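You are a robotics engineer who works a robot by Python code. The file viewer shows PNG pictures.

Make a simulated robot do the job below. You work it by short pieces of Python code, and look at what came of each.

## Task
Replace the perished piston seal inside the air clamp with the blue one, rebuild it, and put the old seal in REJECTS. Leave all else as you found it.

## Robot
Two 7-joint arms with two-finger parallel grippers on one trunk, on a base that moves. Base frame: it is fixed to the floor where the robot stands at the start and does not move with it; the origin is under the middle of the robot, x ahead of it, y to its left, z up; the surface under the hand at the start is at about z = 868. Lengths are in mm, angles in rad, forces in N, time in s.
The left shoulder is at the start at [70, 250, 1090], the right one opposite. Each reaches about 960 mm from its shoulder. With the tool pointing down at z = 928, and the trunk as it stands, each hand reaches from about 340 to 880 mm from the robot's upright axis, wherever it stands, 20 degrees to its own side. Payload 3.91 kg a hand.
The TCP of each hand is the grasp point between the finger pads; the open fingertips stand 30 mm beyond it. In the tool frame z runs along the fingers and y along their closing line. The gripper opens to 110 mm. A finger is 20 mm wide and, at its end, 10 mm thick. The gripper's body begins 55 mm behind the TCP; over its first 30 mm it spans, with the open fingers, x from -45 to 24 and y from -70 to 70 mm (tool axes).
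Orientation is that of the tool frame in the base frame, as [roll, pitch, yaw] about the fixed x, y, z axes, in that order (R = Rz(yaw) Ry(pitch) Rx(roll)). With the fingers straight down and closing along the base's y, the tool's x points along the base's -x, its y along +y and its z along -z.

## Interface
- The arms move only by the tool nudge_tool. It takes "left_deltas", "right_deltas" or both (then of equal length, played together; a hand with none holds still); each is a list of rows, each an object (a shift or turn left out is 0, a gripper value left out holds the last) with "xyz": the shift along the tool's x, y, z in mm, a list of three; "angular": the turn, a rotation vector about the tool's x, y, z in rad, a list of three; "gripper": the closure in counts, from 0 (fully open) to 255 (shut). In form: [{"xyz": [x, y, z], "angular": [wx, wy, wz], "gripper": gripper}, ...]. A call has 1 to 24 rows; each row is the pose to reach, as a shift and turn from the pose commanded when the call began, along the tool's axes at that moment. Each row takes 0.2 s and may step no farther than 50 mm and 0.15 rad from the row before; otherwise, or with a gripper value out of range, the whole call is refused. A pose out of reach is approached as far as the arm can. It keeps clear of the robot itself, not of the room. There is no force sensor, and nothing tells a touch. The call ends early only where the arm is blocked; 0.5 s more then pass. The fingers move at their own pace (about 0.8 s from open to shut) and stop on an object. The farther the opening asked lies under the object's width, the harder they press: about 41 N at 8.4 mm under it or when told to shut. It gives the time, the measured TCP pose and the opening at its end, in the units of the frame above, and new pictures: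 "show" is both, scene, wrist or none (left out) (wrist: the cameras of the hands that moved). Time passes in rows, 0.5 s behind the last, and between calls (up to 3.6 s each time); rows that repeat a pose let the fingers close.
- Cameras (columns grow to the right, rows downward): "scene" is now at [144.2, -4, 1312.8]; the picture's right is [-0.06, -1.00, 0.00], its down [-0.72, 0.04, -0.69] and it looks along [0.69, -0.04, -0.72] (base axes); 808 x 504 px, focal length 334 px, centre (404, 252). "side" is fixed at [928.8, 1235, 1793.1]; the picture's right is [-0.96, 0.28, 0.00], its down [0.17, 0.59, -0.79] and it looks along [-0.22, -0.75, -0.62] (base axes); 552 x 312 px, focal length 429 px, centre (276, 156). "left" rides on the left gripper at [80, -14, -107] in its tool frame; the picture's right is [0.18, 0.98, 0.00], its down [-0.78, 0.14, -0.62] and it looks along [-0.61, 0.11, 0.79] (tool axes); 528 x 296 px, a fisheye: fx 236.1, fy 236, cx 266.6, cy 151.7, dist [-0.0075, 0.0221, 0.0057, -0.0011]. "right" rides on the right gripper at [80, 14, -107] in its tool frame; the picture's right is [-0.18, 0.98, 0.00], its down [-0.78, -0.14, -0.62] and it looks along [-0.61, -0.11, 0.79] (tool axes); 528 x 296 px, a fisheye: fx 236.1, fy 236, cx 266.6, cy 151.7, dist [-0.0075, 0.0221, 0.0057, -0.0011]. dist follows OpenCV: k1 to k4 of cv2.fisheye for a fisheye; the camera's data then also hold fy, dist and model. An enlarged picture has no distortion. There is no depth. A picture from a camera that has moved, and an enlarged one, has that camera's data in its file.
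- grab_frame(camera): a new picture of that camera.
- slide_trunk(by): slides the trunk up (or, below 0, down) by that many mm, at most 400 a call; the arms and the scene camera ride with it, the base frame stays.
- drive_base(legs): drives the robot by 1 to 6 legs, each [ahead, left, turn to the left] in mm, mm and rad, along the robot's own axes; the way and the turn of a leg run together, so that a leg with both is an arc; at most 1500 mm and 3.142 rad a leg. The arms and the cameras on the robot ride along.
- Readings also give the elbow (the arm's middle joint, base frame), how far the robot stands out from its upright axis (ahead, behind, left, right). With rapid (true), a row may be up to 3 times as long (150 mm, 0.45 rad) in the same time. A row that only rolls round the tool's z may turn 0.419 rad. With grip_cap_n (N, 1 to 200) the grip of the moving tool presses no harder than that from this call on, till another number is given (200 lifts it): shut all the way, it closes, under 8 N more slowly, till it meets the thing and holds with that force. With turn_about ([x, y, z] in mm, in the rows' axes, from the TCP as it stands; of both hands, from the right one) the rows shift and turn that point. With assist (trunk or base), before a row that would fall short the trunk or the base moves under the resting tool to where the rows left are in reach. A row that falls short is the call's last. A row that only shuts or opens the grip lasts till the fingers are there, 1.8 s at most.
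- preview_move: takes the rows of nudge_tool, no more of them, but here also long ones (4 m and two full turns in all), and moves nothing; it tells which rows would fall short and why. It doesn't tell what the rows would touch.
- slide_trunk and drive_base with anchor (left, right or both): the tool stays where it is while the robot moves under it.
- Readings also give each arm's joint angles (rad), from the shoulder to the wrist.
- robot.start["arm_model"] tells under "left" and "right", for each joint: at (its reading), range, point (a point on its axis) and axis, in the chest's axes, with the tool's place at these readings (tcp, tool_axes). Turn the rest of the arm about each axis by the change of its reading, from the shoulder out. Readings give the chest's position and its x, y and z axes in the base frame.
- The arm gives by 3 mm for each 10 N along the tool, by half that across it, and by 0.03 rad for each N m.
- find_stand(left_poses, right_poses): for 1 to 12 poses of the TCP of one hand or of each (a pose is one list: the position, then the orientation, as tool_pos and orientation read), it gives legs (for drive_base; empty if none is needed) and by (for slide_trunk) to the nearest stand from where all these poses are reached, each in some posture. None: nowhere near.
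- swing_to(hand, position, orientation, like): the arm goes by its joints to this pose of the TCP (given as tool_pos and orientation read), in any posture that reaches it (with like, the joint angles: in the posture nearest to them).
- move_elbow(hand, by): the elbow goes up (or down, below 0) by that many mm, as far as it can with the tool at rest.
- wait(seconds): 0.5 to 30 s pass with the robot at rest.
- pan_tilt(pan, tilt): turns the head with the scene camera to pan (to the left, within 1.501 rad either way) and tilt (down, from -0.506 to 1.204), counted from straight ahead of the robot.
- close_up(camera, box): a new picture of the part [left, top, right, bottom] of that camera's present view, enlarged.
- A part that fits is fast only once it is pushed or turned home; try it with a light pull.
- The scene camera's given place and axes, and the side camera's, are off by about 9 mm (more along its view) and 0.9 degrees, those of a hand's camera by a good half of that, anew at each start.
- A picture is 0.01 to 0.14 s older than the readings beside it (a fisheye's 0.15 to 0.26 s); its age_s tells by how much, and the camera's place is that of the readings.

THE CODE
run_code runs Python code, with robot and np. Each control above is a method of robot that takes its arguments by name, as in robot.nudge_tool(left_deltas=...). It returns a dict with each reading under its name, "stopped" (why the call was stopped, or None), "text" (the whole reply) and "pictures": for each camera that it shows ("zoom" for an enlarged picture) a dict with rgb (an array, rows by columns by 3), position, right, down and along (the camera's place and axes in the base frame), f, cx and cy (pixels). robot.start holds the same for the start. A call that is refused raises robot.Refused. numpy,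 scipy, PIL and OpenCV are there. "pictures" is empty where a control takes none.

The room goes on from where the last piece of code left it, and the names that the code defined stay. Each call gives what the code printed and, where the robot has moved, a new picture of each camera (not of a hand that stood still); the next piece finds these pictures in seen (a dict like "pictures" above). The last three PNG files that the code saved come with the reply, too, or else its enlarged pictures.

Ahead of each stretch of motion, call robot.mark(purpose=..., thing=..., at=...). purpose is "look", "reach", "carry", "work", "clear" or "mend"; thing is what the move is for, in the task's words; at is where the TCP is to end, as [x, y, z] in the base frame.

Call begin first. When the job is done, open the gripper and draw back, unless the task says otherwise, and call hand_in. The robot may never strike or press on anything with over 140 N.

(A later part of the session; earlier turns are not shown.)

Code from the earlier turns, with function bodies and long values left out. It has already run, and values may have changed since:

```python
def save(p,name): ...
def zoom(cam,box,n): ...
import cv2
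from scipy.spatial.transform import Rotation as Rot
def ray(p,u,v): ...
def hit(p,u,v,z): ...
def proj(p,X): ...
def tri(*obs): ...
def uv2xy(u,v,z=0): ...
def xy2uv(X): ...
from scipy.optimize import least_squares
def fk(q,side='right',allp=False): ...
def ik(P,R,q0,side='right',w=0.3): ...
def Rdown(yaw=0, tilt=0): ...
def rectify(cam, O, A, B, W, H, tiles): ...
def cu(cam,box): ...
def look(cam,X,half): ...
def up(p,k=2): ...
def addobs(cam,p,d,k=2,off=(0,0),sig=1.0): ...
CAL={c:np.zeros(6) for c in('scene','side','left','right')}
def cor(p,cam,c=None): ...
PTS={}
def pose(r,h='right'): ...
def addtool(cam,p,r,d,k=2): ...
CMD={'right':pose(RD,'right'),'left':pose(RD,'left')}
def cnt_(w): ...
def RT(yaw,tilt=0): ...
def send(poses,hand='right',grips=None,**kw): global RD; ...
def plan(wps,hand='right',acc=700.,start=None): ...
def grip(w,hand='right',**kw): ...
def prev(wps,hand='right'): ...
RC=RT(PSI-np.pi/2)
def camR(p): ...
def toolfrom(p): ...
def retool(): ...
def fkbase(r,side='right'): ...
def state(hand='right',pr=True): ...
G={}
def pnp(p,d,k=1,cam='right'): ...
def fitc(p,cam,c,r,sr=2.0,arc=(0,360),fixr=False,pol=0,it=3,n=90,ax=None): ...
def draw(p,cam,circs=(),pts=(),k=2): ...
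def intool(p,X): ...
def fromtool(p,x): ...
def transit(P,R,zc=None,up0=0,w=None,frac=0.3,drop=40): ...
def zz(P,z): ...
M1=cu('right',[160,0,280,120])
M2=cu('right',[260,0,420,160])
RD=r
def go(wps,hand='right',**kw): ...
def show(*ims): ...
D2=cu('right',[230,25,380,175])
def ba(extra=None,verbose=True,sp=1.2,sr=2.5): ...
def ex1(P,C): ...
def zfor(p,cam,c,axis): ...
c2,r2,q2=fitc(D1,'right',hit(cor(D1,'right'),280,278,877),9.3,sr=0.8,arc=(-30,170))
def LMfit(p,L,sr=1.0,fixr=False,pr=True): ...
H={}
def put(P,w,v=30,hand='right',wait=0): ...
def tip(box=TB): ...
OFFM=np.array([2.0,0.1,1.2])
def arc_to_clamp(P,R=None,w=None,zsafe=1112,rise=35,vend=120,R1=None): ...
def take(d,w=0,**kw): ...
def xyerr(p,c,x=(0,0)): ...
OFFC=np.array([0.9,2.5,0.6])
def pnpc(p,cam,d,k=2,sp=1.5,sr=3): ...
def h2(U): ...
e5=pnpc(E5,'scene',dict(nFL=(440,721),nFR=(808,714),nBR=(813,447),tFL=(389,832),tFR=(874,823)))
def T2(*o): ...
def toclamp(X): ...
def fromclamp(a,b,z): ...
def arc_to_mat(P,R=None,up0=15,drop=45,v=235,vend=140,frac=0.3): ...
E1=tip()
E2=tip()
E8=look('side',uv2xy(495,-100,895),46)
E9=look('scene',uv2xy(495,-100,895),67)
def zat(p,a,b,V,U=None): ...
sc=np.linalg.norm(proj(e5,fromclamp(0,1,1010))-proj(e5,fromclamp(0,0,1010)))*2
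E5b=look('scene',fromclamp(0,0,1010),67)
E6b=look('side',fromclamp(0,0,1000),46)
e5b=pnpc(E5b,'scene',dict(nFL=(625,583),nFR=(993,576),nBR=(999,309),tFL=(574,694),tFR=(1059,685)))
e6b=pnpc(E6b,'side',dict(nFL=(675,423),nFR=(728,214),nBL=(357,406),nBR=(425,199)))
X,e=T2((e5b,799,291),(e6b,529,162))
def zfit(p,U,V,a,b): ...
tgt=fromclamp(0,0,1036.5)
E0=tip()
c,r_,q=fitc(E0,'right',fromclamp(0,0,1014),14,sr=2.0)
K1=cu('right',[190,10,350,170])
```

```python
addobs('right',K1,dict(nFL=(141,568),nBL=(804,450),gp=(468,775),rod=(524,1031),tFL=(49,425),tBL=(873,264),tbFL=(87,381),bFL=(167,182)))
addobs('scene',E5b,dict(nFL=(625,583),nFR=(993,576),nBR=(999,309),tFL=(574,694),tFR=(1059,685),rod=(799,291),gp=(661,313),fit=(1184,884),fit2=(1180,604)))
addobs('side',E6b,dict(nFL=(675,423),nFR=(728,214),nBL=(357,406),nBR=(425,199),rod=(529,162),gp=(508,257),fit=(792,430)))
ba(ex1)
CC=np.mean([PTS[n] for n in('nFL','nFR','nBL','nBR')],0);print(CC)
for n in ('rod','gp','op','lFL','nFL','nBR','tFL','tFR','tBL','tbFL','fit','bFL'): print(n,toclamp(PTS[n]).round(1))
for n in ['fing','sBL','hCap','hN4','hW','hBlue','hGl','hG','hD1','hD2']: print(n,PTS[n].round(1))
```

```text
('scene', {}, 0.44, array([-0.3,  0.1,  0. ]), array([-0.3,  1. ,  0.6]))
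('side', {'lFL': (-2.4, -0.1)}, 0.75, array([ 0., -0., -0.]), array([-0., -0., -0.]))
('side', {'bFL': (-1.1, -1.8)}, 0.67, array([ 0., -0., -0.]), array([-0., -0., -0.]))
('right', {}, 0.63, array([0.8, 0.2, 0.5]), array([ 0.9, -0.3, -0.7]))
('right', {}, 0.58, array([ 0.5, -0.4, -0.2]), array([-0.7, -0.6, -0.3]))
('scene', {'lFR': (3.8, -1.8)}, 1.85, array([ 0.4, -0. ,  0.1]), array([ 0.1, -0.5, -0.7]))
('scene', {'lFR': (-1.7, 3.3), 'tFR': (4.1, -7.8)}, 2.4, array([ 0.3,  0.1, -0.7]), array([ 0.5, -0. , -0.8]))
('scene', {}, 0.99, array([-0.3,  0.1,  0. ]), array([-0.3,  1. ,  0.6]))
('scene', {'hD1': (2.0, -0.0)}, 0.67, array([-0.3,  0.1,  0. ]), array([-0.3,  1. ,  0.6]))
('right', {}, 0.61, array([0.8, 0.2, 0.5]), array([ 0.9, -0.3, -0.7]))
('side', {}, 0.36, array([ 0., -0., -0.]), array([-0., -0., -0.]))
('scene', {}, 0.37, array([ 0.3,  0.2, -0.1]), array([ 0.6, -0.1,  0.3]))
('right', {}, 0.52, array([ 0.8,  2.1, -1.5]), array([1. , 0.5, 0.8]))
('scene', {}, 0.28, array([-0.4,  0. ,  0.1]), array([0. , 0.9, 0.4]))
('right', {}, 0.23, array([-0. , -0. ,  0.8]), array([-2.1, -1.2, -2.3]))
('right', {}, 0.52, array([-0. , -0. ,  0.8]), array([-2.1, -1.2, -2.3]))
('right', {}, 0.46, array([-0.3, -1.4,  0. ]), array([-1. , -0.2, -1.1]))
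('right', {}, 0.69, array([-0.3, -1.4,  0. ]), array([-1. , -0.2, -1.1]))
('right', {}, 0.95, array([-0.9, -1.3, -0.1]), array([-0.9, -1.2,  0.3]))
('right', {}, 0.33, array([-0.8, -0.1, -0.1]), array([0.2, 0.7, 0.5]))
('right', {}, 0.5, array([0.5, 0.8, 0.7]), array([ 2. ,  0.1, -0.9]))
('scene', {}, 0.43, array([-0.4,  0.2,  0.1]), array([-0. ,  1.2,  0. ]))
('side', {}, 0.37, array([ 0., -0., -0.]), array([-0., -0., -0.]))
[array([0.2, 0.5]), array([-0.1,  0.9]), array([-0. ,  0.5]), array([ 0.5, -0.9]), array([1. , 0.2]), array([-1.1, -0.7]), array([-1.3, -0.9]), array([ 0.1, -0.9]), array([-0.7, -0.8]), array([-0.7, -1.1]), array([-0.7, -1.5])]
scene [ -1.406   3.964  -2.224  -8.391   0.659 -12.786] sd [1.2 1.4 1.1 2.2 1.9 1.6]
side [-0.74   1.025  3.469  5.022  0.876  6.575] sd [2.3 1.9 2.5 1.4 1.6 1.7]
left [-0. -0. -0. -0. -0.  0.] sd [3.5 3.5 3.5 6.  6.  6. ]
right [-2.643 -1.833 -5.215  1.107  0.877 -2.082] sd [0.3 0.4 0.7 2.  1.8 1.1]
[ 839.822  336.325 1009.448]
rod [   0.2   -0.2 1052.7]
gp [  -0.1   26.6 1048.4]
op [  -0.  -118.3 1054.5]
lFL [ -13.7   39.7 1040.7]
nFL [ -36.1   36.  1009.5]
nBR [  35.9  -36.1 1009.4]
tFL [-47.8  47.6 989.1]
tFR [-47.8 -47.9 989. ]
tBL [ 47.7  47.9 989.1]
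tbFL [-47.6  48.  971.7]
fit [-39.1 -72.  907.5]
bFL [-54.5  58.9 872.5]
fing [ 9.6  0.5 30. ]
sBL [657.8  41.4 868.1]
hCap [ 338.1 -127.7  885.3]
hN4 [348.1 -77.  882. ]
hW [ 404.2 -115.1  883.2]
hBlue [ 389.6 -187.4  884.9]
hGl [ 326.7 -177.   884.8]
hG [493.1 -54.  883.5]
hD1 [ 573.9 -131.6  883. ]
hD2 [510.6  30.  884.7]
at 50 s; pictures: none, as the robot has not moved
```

```python
def truepose(p,d,k=2):
    X=np.array([PTS[n] for n in d]);uv=(np.array(list(d.values()),float)+.5)/k-.5
    def f(x): return np.r_[((proj(cor(p,'right',CAL['right']+x),X)-uv)/0.6).ravel(),x[:3]/1.3,x[3:]/2.5]
    s=least_squares(f,np.zeros(6));q=cor(cor(p,'right',CAL['right']+s.x),'right',-CAL['right']);P,R=toolfrom(q)
    print('   true',P.round(2),'true-cmd',(P-CMD['right'][0]).round(2),'rot',(Rot.from_matrix(R@CMD['right'][1].T).as_rotvec()*1000).round(1),'rms',(0.6*np.sqrt((s.fun[:-6]**2).mean())).round(2))
    return P,R
Pt,Rt=truepose(K1,dict(nFL=(141,568),nBL=(804,450),gp=(468,775),rod=(524,1031),tFL=(49,425),tBL=(873,264),tbFL=(87,381),bFL=(167,182)))
OFFC=Pt-CMD['right'][0]
take(np.r_[PTS['rod'][:2],1036.6]-Pt);state();G['gland']=CMD['right']
E1=tip();c,r_,q=fitc(E1,'right',fromtool(E1,[0,0,23.3]),14.2,sr=1.5);print(intool(E1,c),r_,q)
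print(RD['right_width'])
assert 25.5<RD['right_width']<29
robot.mark(purpose="carry",thing="brass gland off the rod to its peg on the mat",at=list(PTS['hGl']+[0,0,24]))
go([dict(P=G['gland'][0]+[0,0,10],v=40,b=4),dict(P=G['gland'][0]+[0,0,62],v=110)]);state()
E2=tip();c,r_,q=fitc(E2,'right',fromtool(E2,[0,0,23.3]),14.2,sr=1.5);print(intool(E2,c),r_,q)
c2,r2,q=fitc(E2,'right',c,8.8,sr=1.0);print(intool(E2,c2),r2,q)
show(E1['rgb'],draw(E2,'right',[(c,r_),(c2,r2)]))
```

```text
true [ 840.33  334.58 1037.73] true-cmd [1.37 0.5  1.83] rot [4.1 1.  1.6] rms 0.49
t 51.0 rows 2 meas [ 838.8  335.2 1034.9] m-c [ 0.2 -0.3  0.1] rot mrad [-3.  2. -1.] w 31.5 q [ 1.3   0.35 -1.6   1.27 -1.79  1.38 -0.38] 
   cam-tool [ 840.4  334.1 1036.3] cam-c [ 1.8 -1.5  1.6] rot [-0.  1.  4.]
[ 0.02  -0.355 23.3  ] 14.253580388967924 0.9444444444444444
31.5
Traceback (most recent call last):
  File "code42", line 13, in <module>
    assert 25.5<RD['right_width']<29
           ^^^^^^^^^^^^^^^^^^^^^^^^^
AssertionError
at 51 s; pictures: scene, right, side, 155_zoom.png
```

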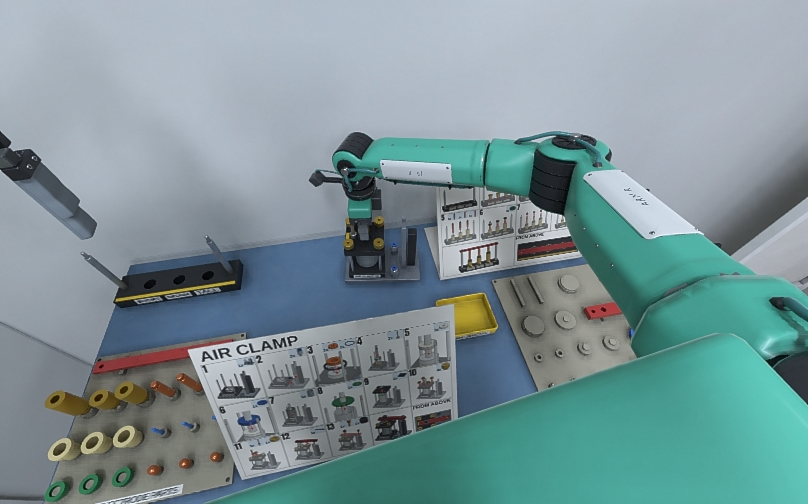

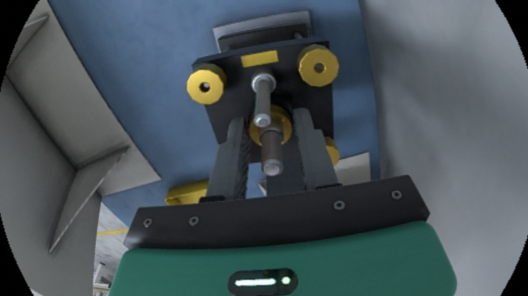

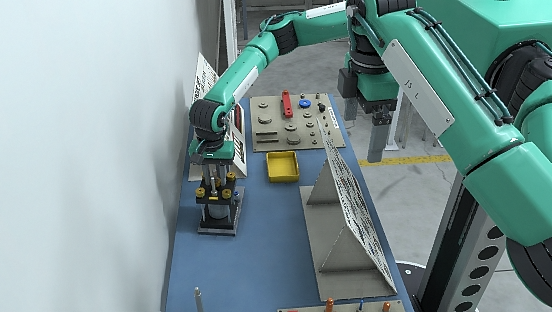

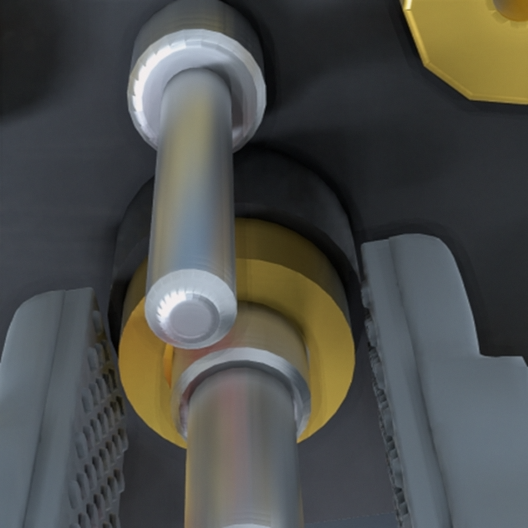

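```python
cc,rr,q=fitc(E1,'right',fromtool(E1,[0,0,23.3]),14.2,sr=1.0)
for zt_ in (30,31,32):
    c2,r2,q=fitc(E1,'right',np.r_[cc[:2],cc[2]-(zt_-23.3)],14.25,sr=0.7,arc=(-10,60),fixr=True);print(zt_,intool(E1,c2),q,toolfrom(E1)[0][2]-zfor(E1,'right',c2,cc)[0])
robot.mark(purpose="mend",thing="brass gland (grip it above the boss)",at=[840,336.1,1038.6])
P,R=CMD['right']
send([(P,R),(P+[0,0,2],R),(P+[0,0,2],R)],'right',[cnt_(38),cnt_(38),255]);state();G['gland']=CMD['right']
E1=tip();c,r_,q=fitc(E1,'right',fromtool(E1,[0,0,25.3]),14.2,sr=1.5);print(intool(E1,c),r_,q)
show(up(E1))
```

```text
30 [ 1.833 -0.378 30.   ] 1.0 32.97251011780065
31 [ 1.268 -0.348 31.   ] 1.0 33.062510117800684
32 [ 0.773 -0.376 32.   ] 1.0 33.242510117800634
t 52.2 rows 3 meas [ 838.8  336.9 1037.3] m-c [0.2 1.4 0.5] rot mrad [-2.  3.  0.] w 26.6 q [ 1.3   0.35 -1.6   1.27 -1.78  1.38 -0.37] 
   cam-tool [ 839.8  334.8 1037.4] cam-c [ 1.2 -0.7  0.6] rot [-2.  3.  1.]
[-1.033 -0.437 25.304] 14.345383721494269 0.8
at 52 s; pictures: scene, right, side, v028.png
```

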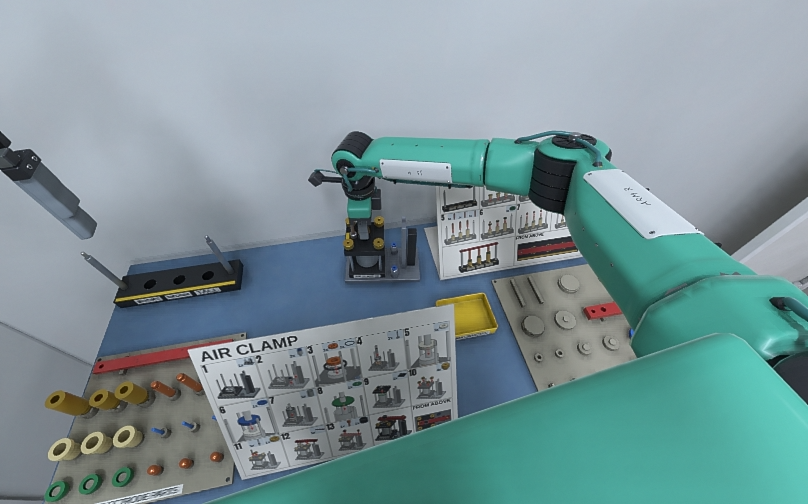

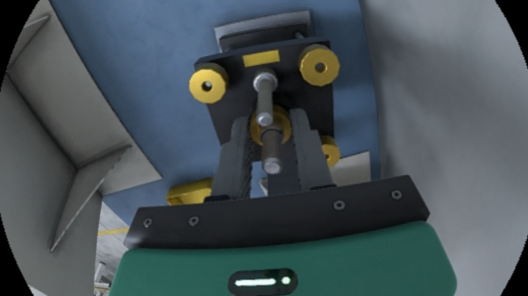

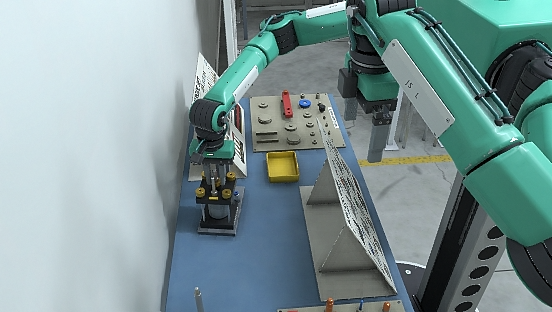

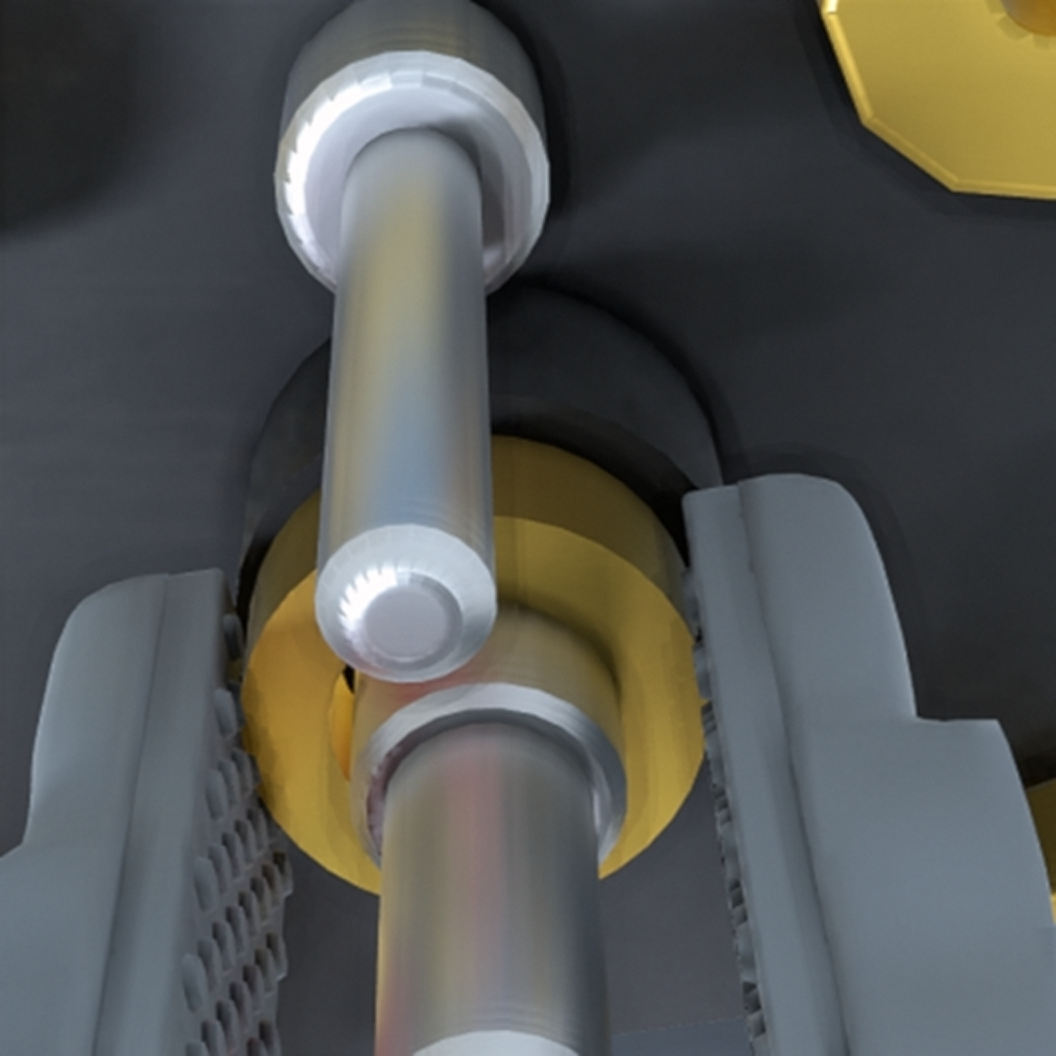

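```python
robot.mark(purpose="carry",thing="brass gland off the rod to its peg on the mat",at=list(PTS['hGl']+[0,0,27]))
A=G['gland'][0];hov=PTS['hGl']+[0,0,35+42]
wp=[dict(P=A+[0.3,0,12],v=45,b=4),dict(P=A+[0.3,0,85],v=130,b=22),dict(P=np.r_[A[:2]+(hov[:2]-A[:2])*0.3,A[2]+85],b=110),dict(P=hov-OFFM+[0,0,45],b=36),dict(P=hov-OFFM,v=140)]
print(len(plan(wp)[0]))
if len(plan(wp)[0])>24:
    go([wp[0],dict(P=A+[0.3,0,65],v=130)]);E2=tip();show(E2['rgb']);wp=arc_to_mat(hov-OFFM,up0=15)
go(wp);state()
D1=look('right',PTS['hGl']+[0,0,10],50)
c,r_,q=fitc(D1,'right',fromtool(D1,[-1,0,24.8]),14.25,sr=1.5);print(intool(D1,c),r_,q)
c2,r2,q=fitc(D1,'right',PTS['hGl'],7.5,sr=1.5,arc=(-40,180));print(intool(D1,c2),r2,q)
show(draw(D1,'right',[(c,r_),(c2,r2)]))
```

```text
22
t 57.7 rows 22 meas [ 326.2 -176.   957.4] m-c [ 1.5  1.1 -3.2] rot mrad [-0.  3.  0.] w 26.6 q [ 1.07  1.84 -1.98  1.84 -1.71  0.67 -1.28] 
   cam-tool [ 324.8 -177.4  957.6] cam-c [ 0.1 -0.3 -3. ] rot [0. 4. 4.]
[-0.612 -0.37  24.801] 14.269456425768224 0.8888888888888888
[ 2.637  1.606 72.778] 7.504052401958311 1.0
at 58 s; pictures: scene, right, side, v029.png
```

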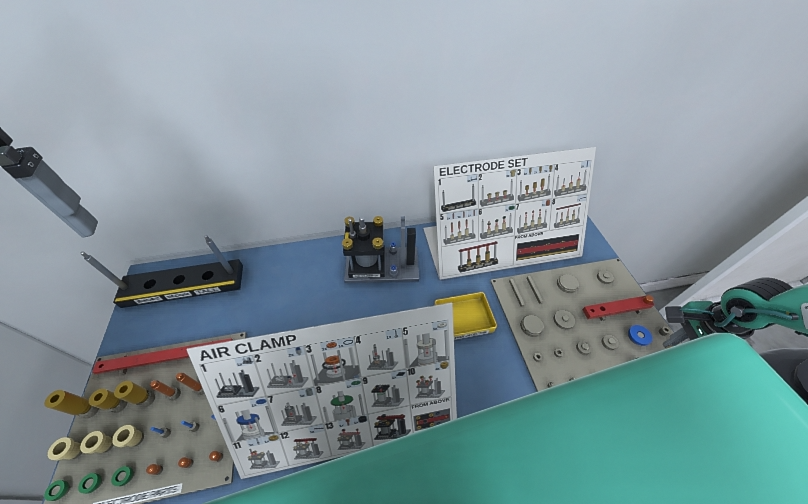

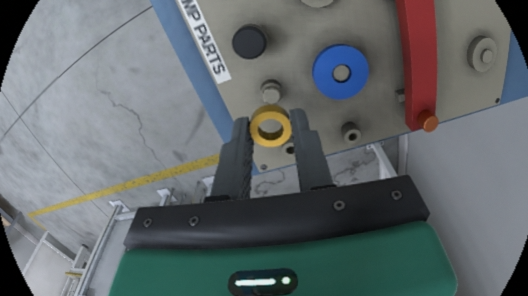

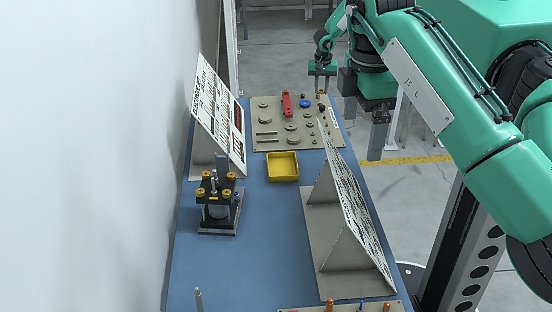

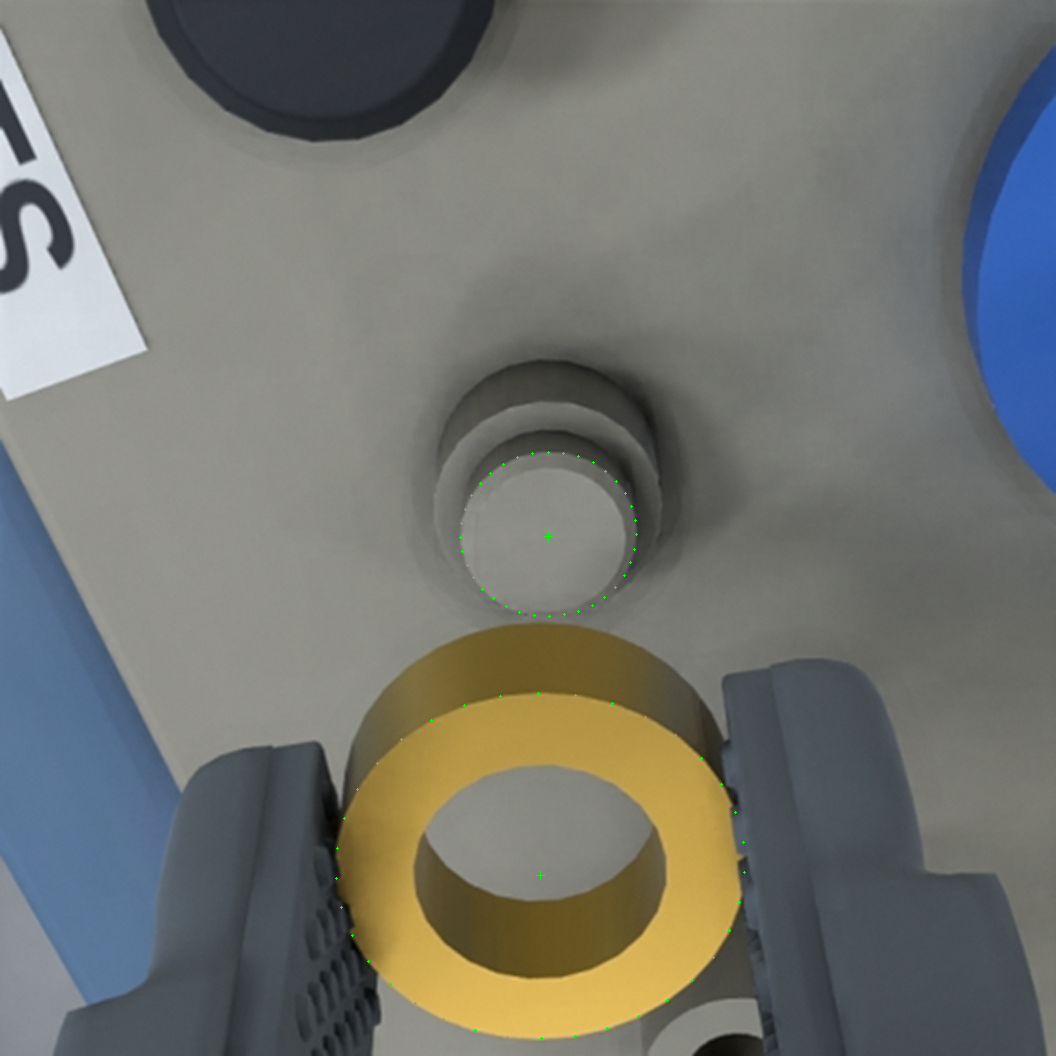

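```python
def fixpic(p,d,k=2):
    q=pnpc(p,'right',d,k,sp=1.2,sr=2.5);return cor(q,'right',-CAL['right'])
D2f=fixpic(D2,dict(hN4=(120,227),hW=(654,260),hCap=(256,594),hBlue=(734,738),hGP=(780,1040)))
M1f=fixpic(M1,dict(hN1=(228,467),hN2=(395,762),hN3=(531,997),hS2=(578,310),hS1=(713,630),hO=(840,950)))
M2f=fixpic(M2,dict(hD2=(145,277),hG=(236,654),hD1=(635,741),hPist=(643,1037)))
LM={}
def deflm(n,p,c,r_,sr=1.2,**kw):
    c2,r2,q=fitc(p,'right',c,r_,sr=sr,**kw);LM[n]=(c2,r2);print(n,c2.round(2),round(r2,2),round(q,2),(c2-c).round(2));return c2,r2
a1=[deflm('W',D2f,zz(PTS['hW'],878),16.8),deflm('blue',D2f,zz(PTS['hBlue'],886.2),24,arc=(150,400))]
a2=[deflm('S1',M1f,PTS['hS1'],4.8,sr=.8),deflm('S2',M1f,PTS['hS2'],4.8,sr=.8),deflm('O',M1f,zz(PTS['hO'],878),15,arc=(40,260))]
a3=[deflm('G',M2f,zz(PTS['hG'],878),22.5,sr=2),deflm('D2',M2f,PTS['hD2'],23.3,sr=1.0),deflm('D1',M2f,PTS['hD1'],23.3,sr=1.5)]
show(draw(D2f,'right',a1,k=1),draw(M1f,'right',a2,k=1),draw(M2f,'right',a3,k=1))
for n in ('hS1','hS2','hGP','hOP'): print(n,PTS[n])
state()
```

```text
pnp [ 0.7  1.3  0.8 -0.2 -1.   0.7] rms px 0.36
pnp [ 0.3  0.5 -0.5 -0.8 -0.3  2. ] rms px 0.23
pnp [ 0.   0.6 -1.  -2.1  0.2  2.5] rms px 0.4
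W [ 404.45 -115.6   878.  ] 16.84 1.0 [ 0.22 -0.49  0.  ]
blue [ 389.7  -187.51  886.2 ] 24.13 0.89 [ 0.12 -0.11  0.  ]
S1 [430.38  12.36 876.63] 4.64 0.96 [-0.21 -0.05  0.  ]
S2 [440.88  63.06 876.64] 4.67 0.98 [-0.09 -0.    0.  ]
O [417.76 -48.99 878.  ] 14.83 0.93 [0.2  0.35 0.  ]
G [492.72 -54.67 878.  ] 23.85 0.87 [-0.39 -0.66  0.  ]
D2 [509.73  28.7  884.73] 23.8 0.83 [-0.89 -1.25  0.  ]
D1 [ 573.39 -132.57  882.98] 23.96 0.66 [-0.48 -0.93  0.  ]
hS1 [430.587  12.409 876.632]
hS2 [440.963  63.059 876.638]
hGP [ 375.59  -255.4    883.889]
hOP [ 314.957 -234.952  888.19 ]
   cam-tool [ 324.8 -177.4  957.6] cam-c [ 0.1 -0.3 -3. ] rot [0. 4. 4.]
at 58 s; pictures: v030.png
```

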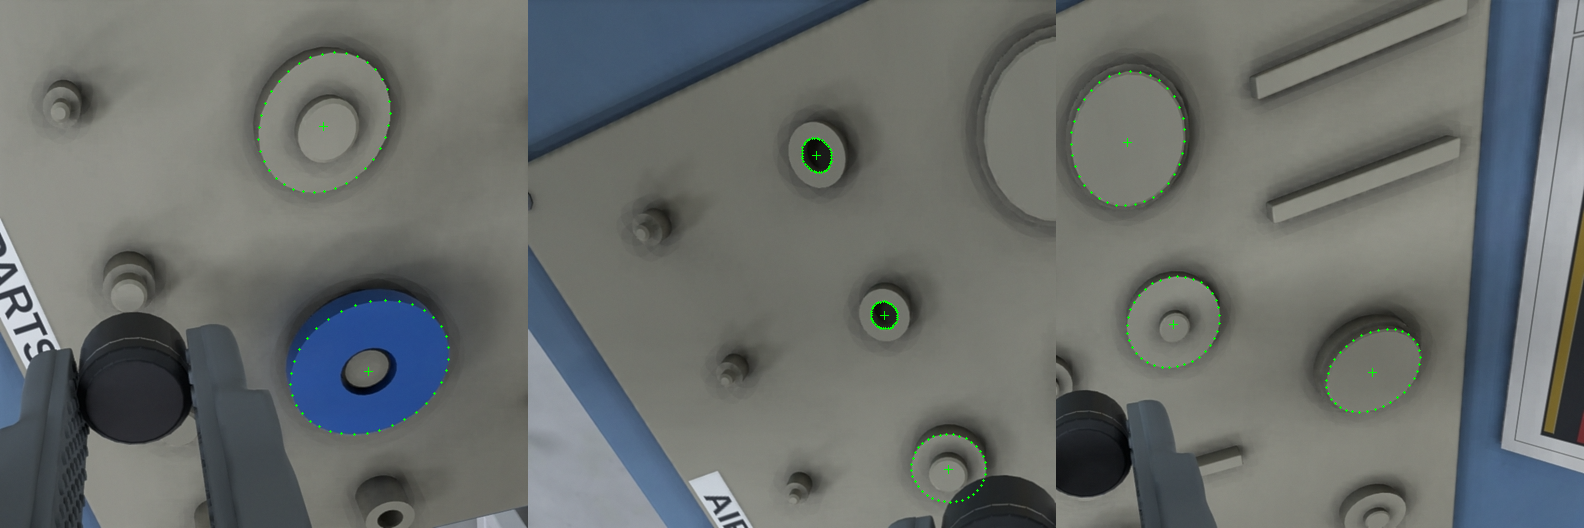

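```python
LM['GP']=(PTS['hGP'].copy(),4.65);LM['OP']=(PTS['hOP'].copy(),4.65)
LMKW={'blue':dict(arc=(150,400))}
DX=np.zeros(6)
def fix(p): return cor(cor(p,'right',CAL['right']+DX),'right',-CAL['right'])
def locate(names,sr=2.5,pr=True,dbg=False,guess=None):
    global DX
    p0=robot.grab_frame(camera='right')['pictures']['right'];q0=cor(p0,'right');ob=[];ims=[]
    for n in names:
        c,r_=LM[n];u,v=proj(q0,c)[0]
        if not(5<u<523 and 5<v<291): continue
        half=max(44,1.5*236*r_/np.linalg.norm(c-q0['position']));l=np.clip(u-half,0,528-2*half);t=np.clip(v-half,0,296-2*half)
        ob.append([n,cu('right',[l,t,l+2*half,t+2*half]),None,0])
    DX=np.zeros(6)
    for it in range(2):
        for o in ob:
            pf=fix(o[1]);c,r_=LM[o[0]];c2,_,q=fitc(pf,'right',c,r_,sr=min(sr,r_*0.6) if it==0 else 0.7,fixr=True,**LMKW.get(o[0],{}))
            o[2]=proj(cor(pf,'right'),c2)[0];o[3]=q
        good=[o for o in ob if o[3]>0.5]
        def f(x): return np.concatenate([(proj(cor(o[1],'right',CAL['right']+x),LM[o[0]][0])[0]-o[2])/o[1]['f']*np.linalg.norm(LM[o[0]][0]-q0['position'])/0.15 for o in good]+[x[:3]/1.5,x[3:]/2.5])
        s=least_squares(f,DX,loss='soft_l1',f_scale=1.5);DX=s.x
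    P,R=toolfrom(fix(p0))
    if pr: print('   true',P.round(2),'true-cmd',(P-CMD['right'][0]).round(2),'rot',(Rot.from_matrix(R@CMD['right'][1].T).as_rotvec()*1000).round(1),{o[0]:round(o[3],2) for o in ob},'res',(s.fun[:-6]*.15).round(2))
    if dbg: show(*[draw(fix(o[1]),'right',[LM[o[0]]],k=1) for o in ob[:3]])
    return P,R
Pt,Rt=locate(['W','blue','GP'],dbg=True)
D1=fix(look('right',PTS['hGl']+[0,0,10],50))
c,r_,q=fitc(D1,'right',fromtool(D1,[-1,0,24.8]),14.25,sr=1.5);print(intool(D1,c),r_,q);HG=intool(D1,c)
ci,ri,q=fitc(D1,'right',c,8.8,sr=1.0,arc=(0,360));print('bore',intool(D1,ci),ri,q)
c2,r2,q=fitc(D1,'right',zz(PTS['hGl'],884),7.5,sr=1.5,arc=(-40,180));print(c2,intool(D1,c2),r2,q)
```

```text
true [ 326.05 -178.2   959.66] true-cmd [ 1.37 -1.14 -0.91] rot [-0.9  3.7  2.4] {'blue': 0.98, 'GP': 1.0} res [ 0.06 -0.04 -0.05  0.05]
[-0.61  -0.369 24.8  ] 14.27198632519702 0.8777777777777778
bore [-0.6  -0.37 24.8 ] 8.818798835622902 1.0
[ 327.591 -177.533  884.   ] [ 1.334  1.439 75.656] 7.624402905935327 1.0
at 58 s; pictures: v031.png
```

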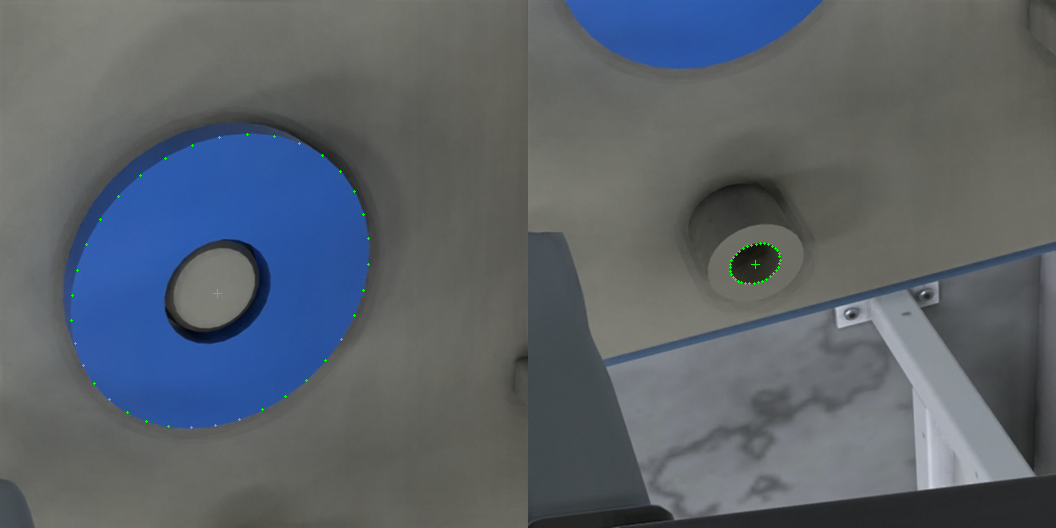

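```python
def lower(d,slow=10,v=30):
    P=CMD['right'][0];d=np.array(d,float);E=P+d
    wp=[]
    if -d[2]>slow+14: wp.append(dict(P=E+[0,0,slow+8],b=7,v=130))
    wp+=[dict(P=E+[0,0,min(slow,-d[2]*0.6)],b=2,v=70),dict(P=E,v=v)]
    return go(wp)
dlt=zz(c2,878)-fromtool(D1,[HG[0],HG[1],34.8]);print(dlt)
lower(dlt+[0,0,-0.3]);H['gland']=CMD['right']
Pt,Rt=locate(['blue','GP']);E1=tip()
assert Pt[2]<915.5
robot.mark(purpose="clear",thing="brass gland",at=list(Pt))
grip(44);E2=tip();print(RD['right_width'])
Pt,Rt=locate(['blue','GP']);E2=fix(tip())
c,r_,q=fitc(E2,'right',fromtool(E2,[-1,0,24.8]),14.25,sr=1.5);print(c,intool(E2,c),r_,q)
show(E1['rgb'],E2['rgb'])
```

```text
[  2.231   1.136 -46.865]
t 59.1 rows 5 meas [ 327.6 -176.8  914.4] m-c [ 0.7 -0.9  1. ] rot mrad [-2.  3.  0.] w 26.6 q [ 1.02  1.73 -2.05  1.76 -1.72  0.56 -1.22] 
   true [ 328.89 -175.43  915.93] true-cmd [1.97 0.49 2.52] rot [-0.9  4.   0.4] {'blue': 0.97, 'GP': 1.0} res [ 0.01 -0.03 -0.01  0.03]
Traceback (most recent call last):
  File "code47", line 11, in <module>
    assert Pt[2]<915.5
           ^^^^^^^^^^^
AssertionError
at 59 s; pictures: scene, right, side, 176_zoom.png, 177_zoom.png, 178_zoom.png
```

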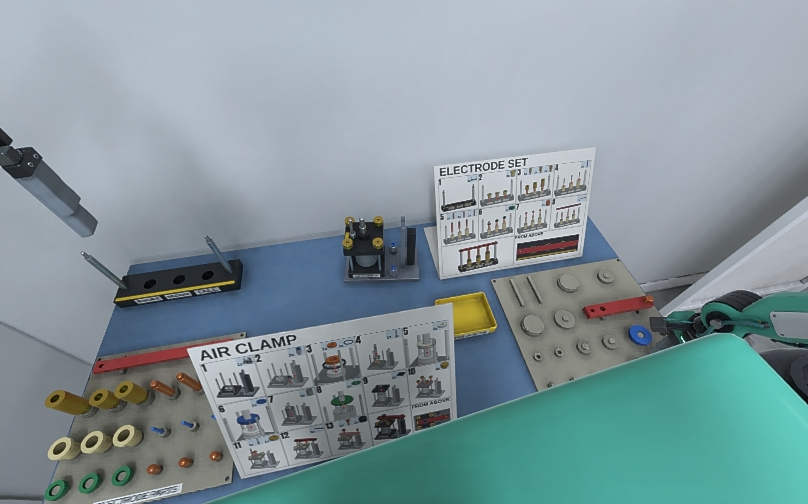

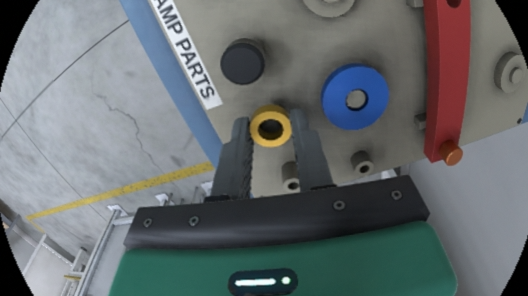

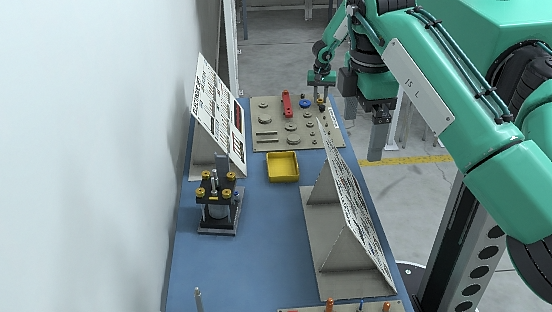

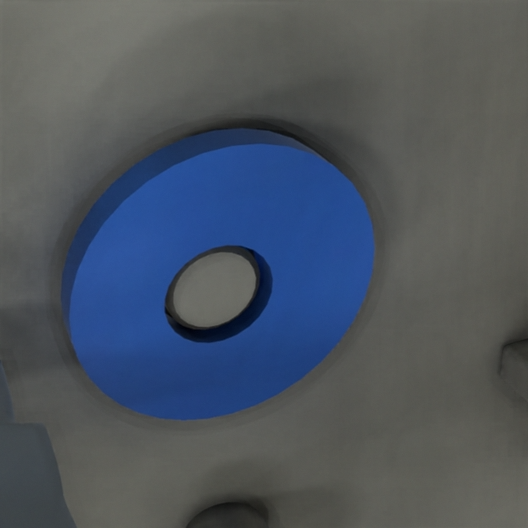

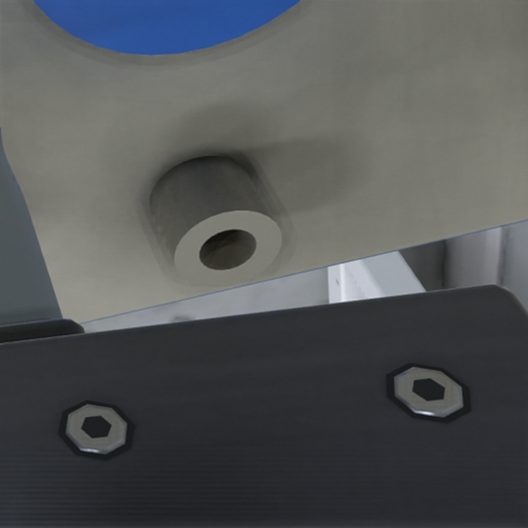

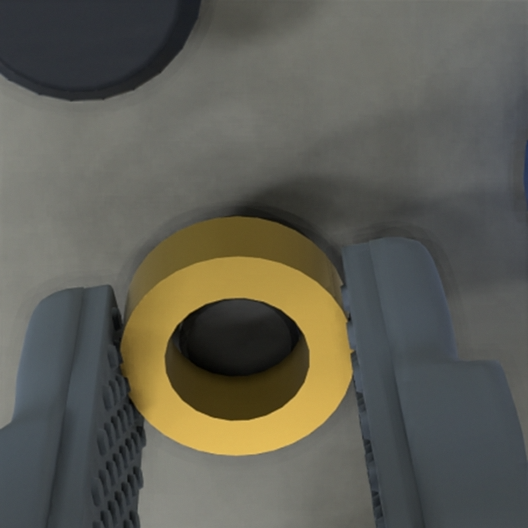

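```python
put(CMD['right'][0]+[-0.7,-0.9,-3.0],44,v=20);H['gland']=CMD['right']
robot.mark(purpose="clear",thing="brass gland",at=list(CMD['right'][0]))
Pt,Rt=locate(['blue','GP']);E2=fix(tip())
c,r_,q=fitc(E2,'right',fromtool(E2,[-1,0,24.8]),14.25,sr=1.5);print(c,intool(E2,c),r_,q)
show(draw(E2,'right',[(c,r_)],k=1))
```

```text
t 60.3 rows 3 meas [ 327.5 -175.6  909.5] m-c [ 1.3  1.2 -0.9] rot mrad [-2.  3.  0.] w 43.7 q [ 1.02  1.72 -2.06  1.75 -1.72  0.54 -1.22] 
   true [ 327.97 -175.22  912.29] true-cmd [1.76 1.6  1.88] rot [-1.7  3.1  1.8] {'blue': 0.89, 'GP': 1.0} res [-0.01 -0.04  0.01  0.05]
[ 328.002 -177.324  887.385] [-1.75   0.679 24.8  ] 13.211321798986845 0.34444444444444444
at 61 s; pictures: scene, right, side, v032.png
```

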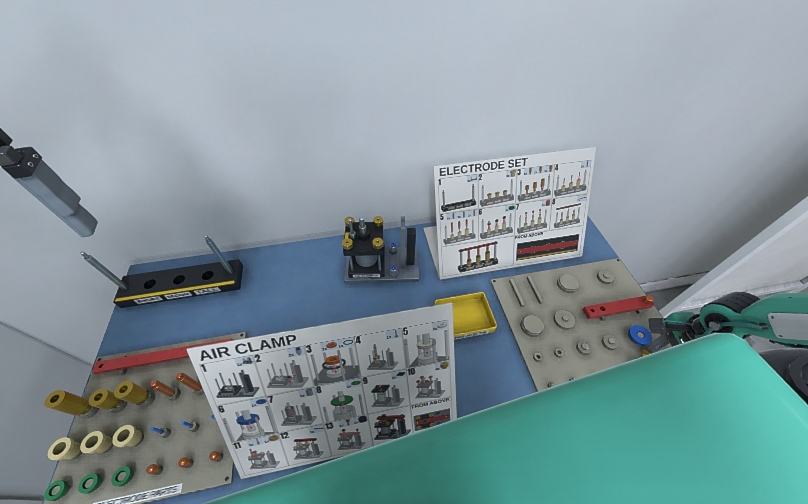

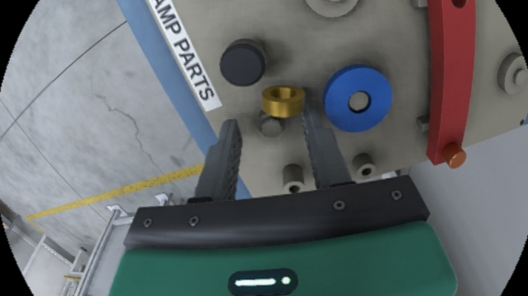

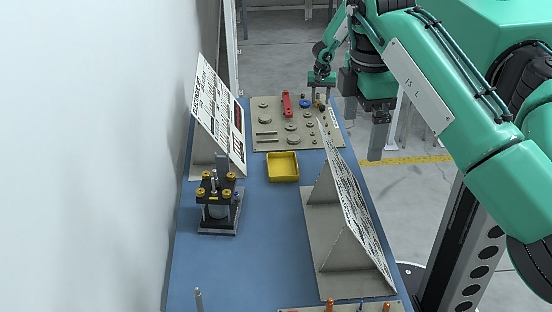

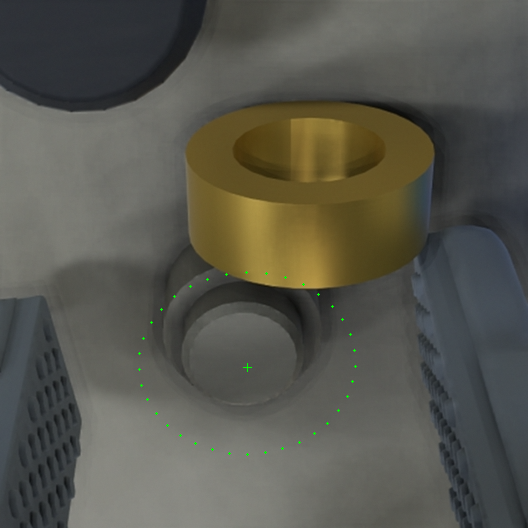

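```python
Pt,Rt=locate(['blue','GP']);F1=fix(cu('right',[235,55,335,155]));F2=look('side',PTS['hGl'],46)
show(up(F1));show(up(F2,3)[:, :1600])
```

```text
true [ 328.1  -175.58  911.99] true-cmd [1.89 1.24 1.58] rot [-1.4  3.   1.4] {'blue': 0.94, 'GP': 1.0} res [ 0.01 -0.04 -0.01  0.05]
at 61 s; pictures: v033.png, v034.png
```

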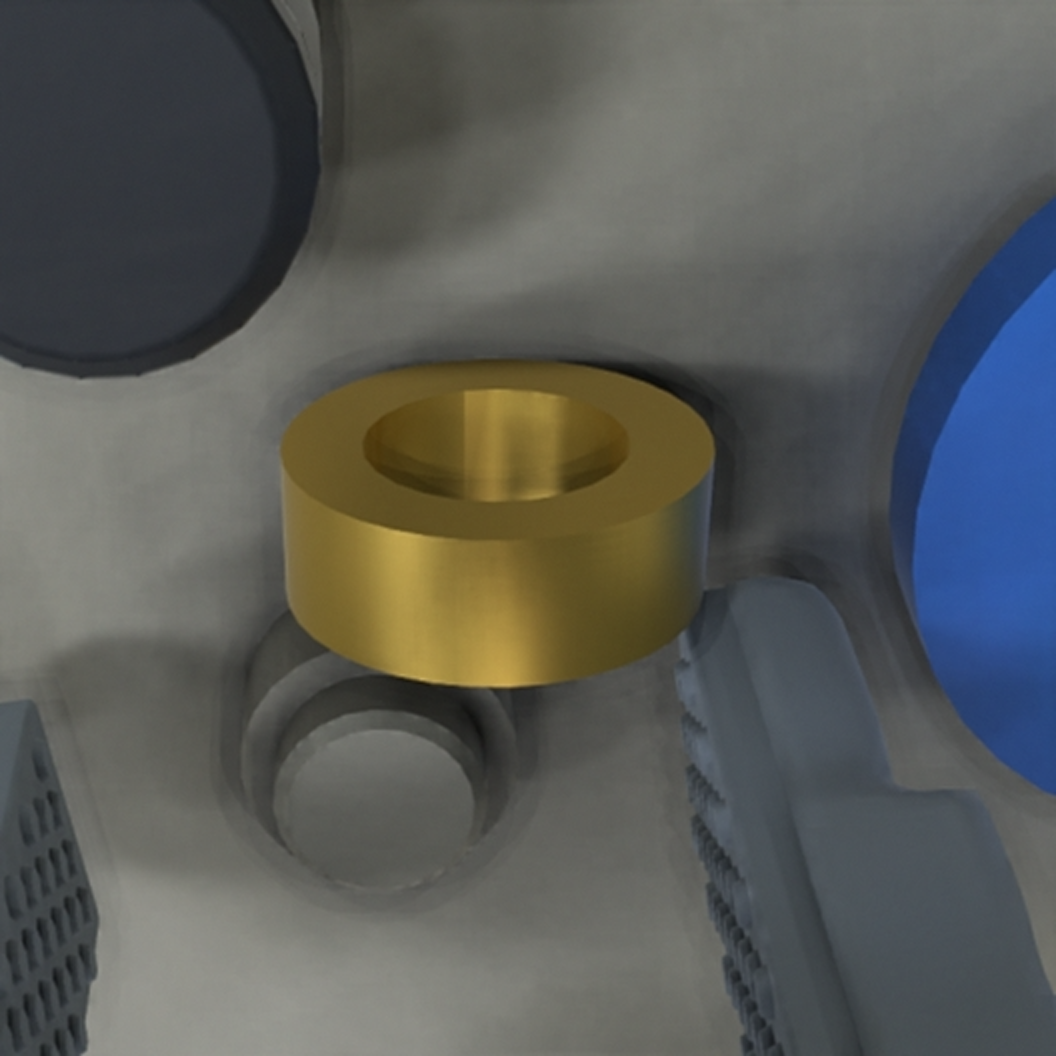

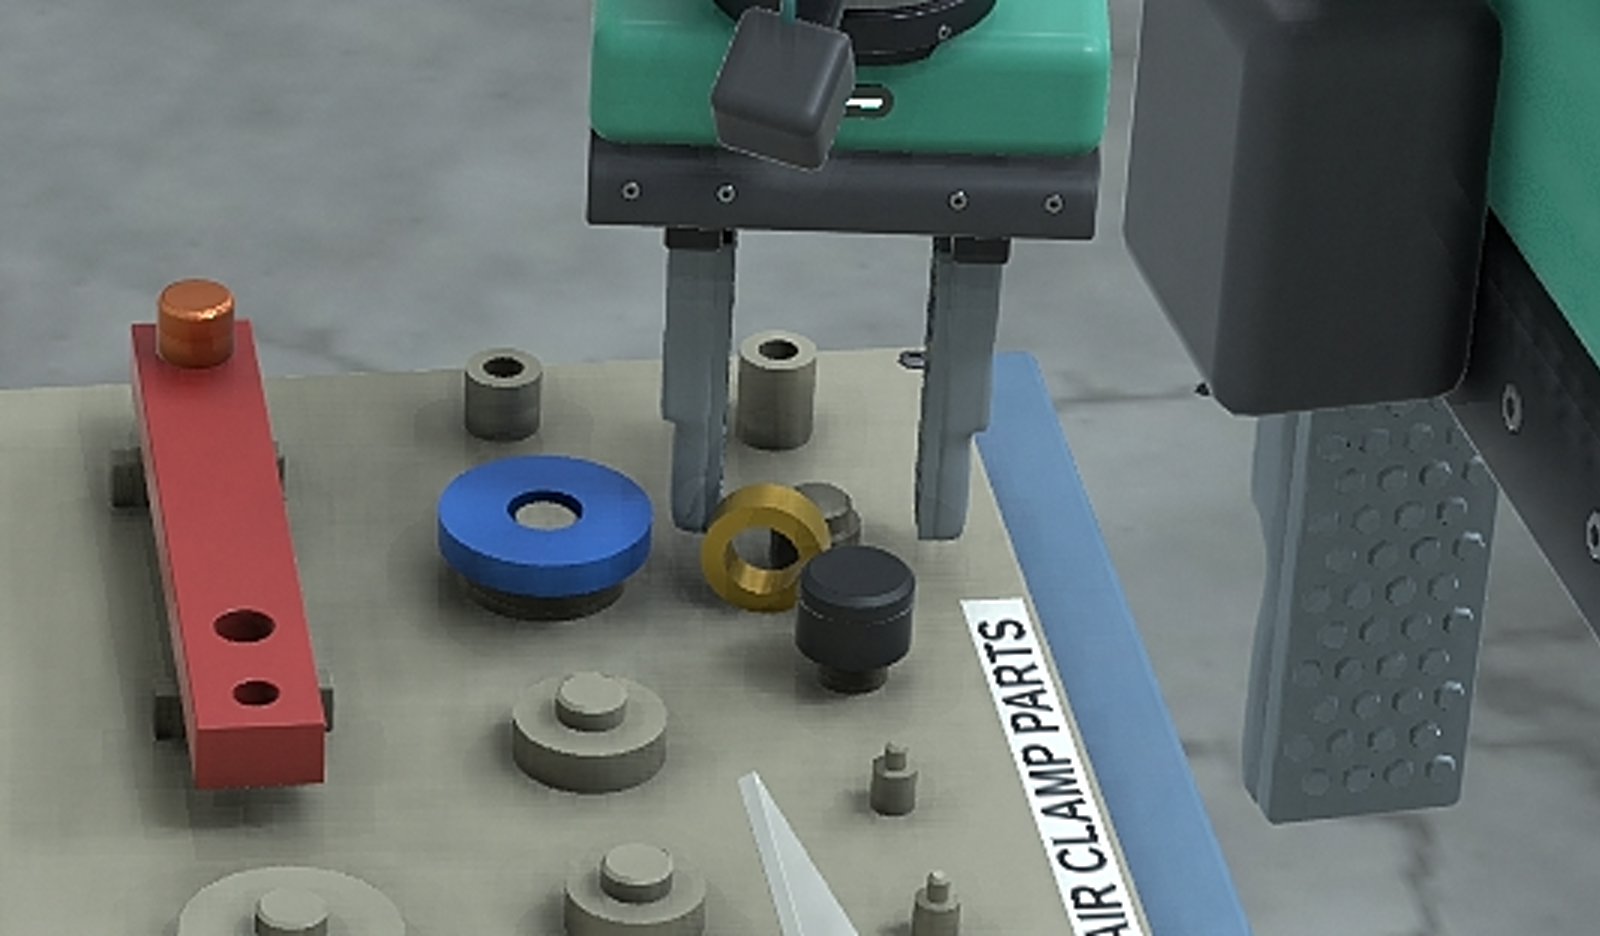

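```python
q=cor(F1,'right');pts=(np.array([(281,456),(715,446),(500,361),(500,540),(340,514),(660,509),(340,392),(655,385)])+.5)/2-.5
def ring(x,s=5,r_=14):
    n=np.array([np.cos(x[3]),np.sin(x[3]),0]);t=np.array([-n[1],n[0],0]);a=np.linspace(0,2*np.pi,720)
    return x[:3]+s*n+r_*(np.outer(np.cos(a),t)+np.outer(np.sin(a),[0,0,1]))
def f(x):
    uv=proj(q,ring(x));return np.r_[[np.linalg.norm(uv-p_,axis=1).min() for p_ in pts],(x[2]-882)*1.0]
x0=np.r_[fromtool(F1,[19,8,30])[:2],882,1.2];s=least_squares(f,x0,diff_step=1e-4,x_scale=[1,1,1,.05]);GL=s.x;print(GL,s.fun.round(1),intool(F1,GL[:3]))
im=up(F1).copy()
for sg in (5,-5):
    for u,v in (proj(q,ring(GL,sg)[::20])+.5)*2-.5: cv2.circle(im,(int(u),int(v)),2,(0,255,0),-1)
show(im)
c,r_,qq=fitc(F1,'right',zz(PTS['hGl'],884),7.6,sr=1.5);print('peg',c,r_,qq)
print('cap in tool',intool(F1,zz(PTS['hCap'],895.7)),'blue',intool(F1,LM['blue'][0]))
```

```text
[ 344.913 -163.115  881.966    1.067] [ 0.3  0.2  0.7  0.7  0.4  0.1  0.6  0.3 -0. ] [17.727 11.314 29.96 ]
peg [ 327.535 -177.412  884.   ] 7.63623666031724 0.8222222222222222
cap in tool [48.299 -7.72  16.197] blue [10.945 61.848 25.624]
at 61 s; pictures: v035.png
```

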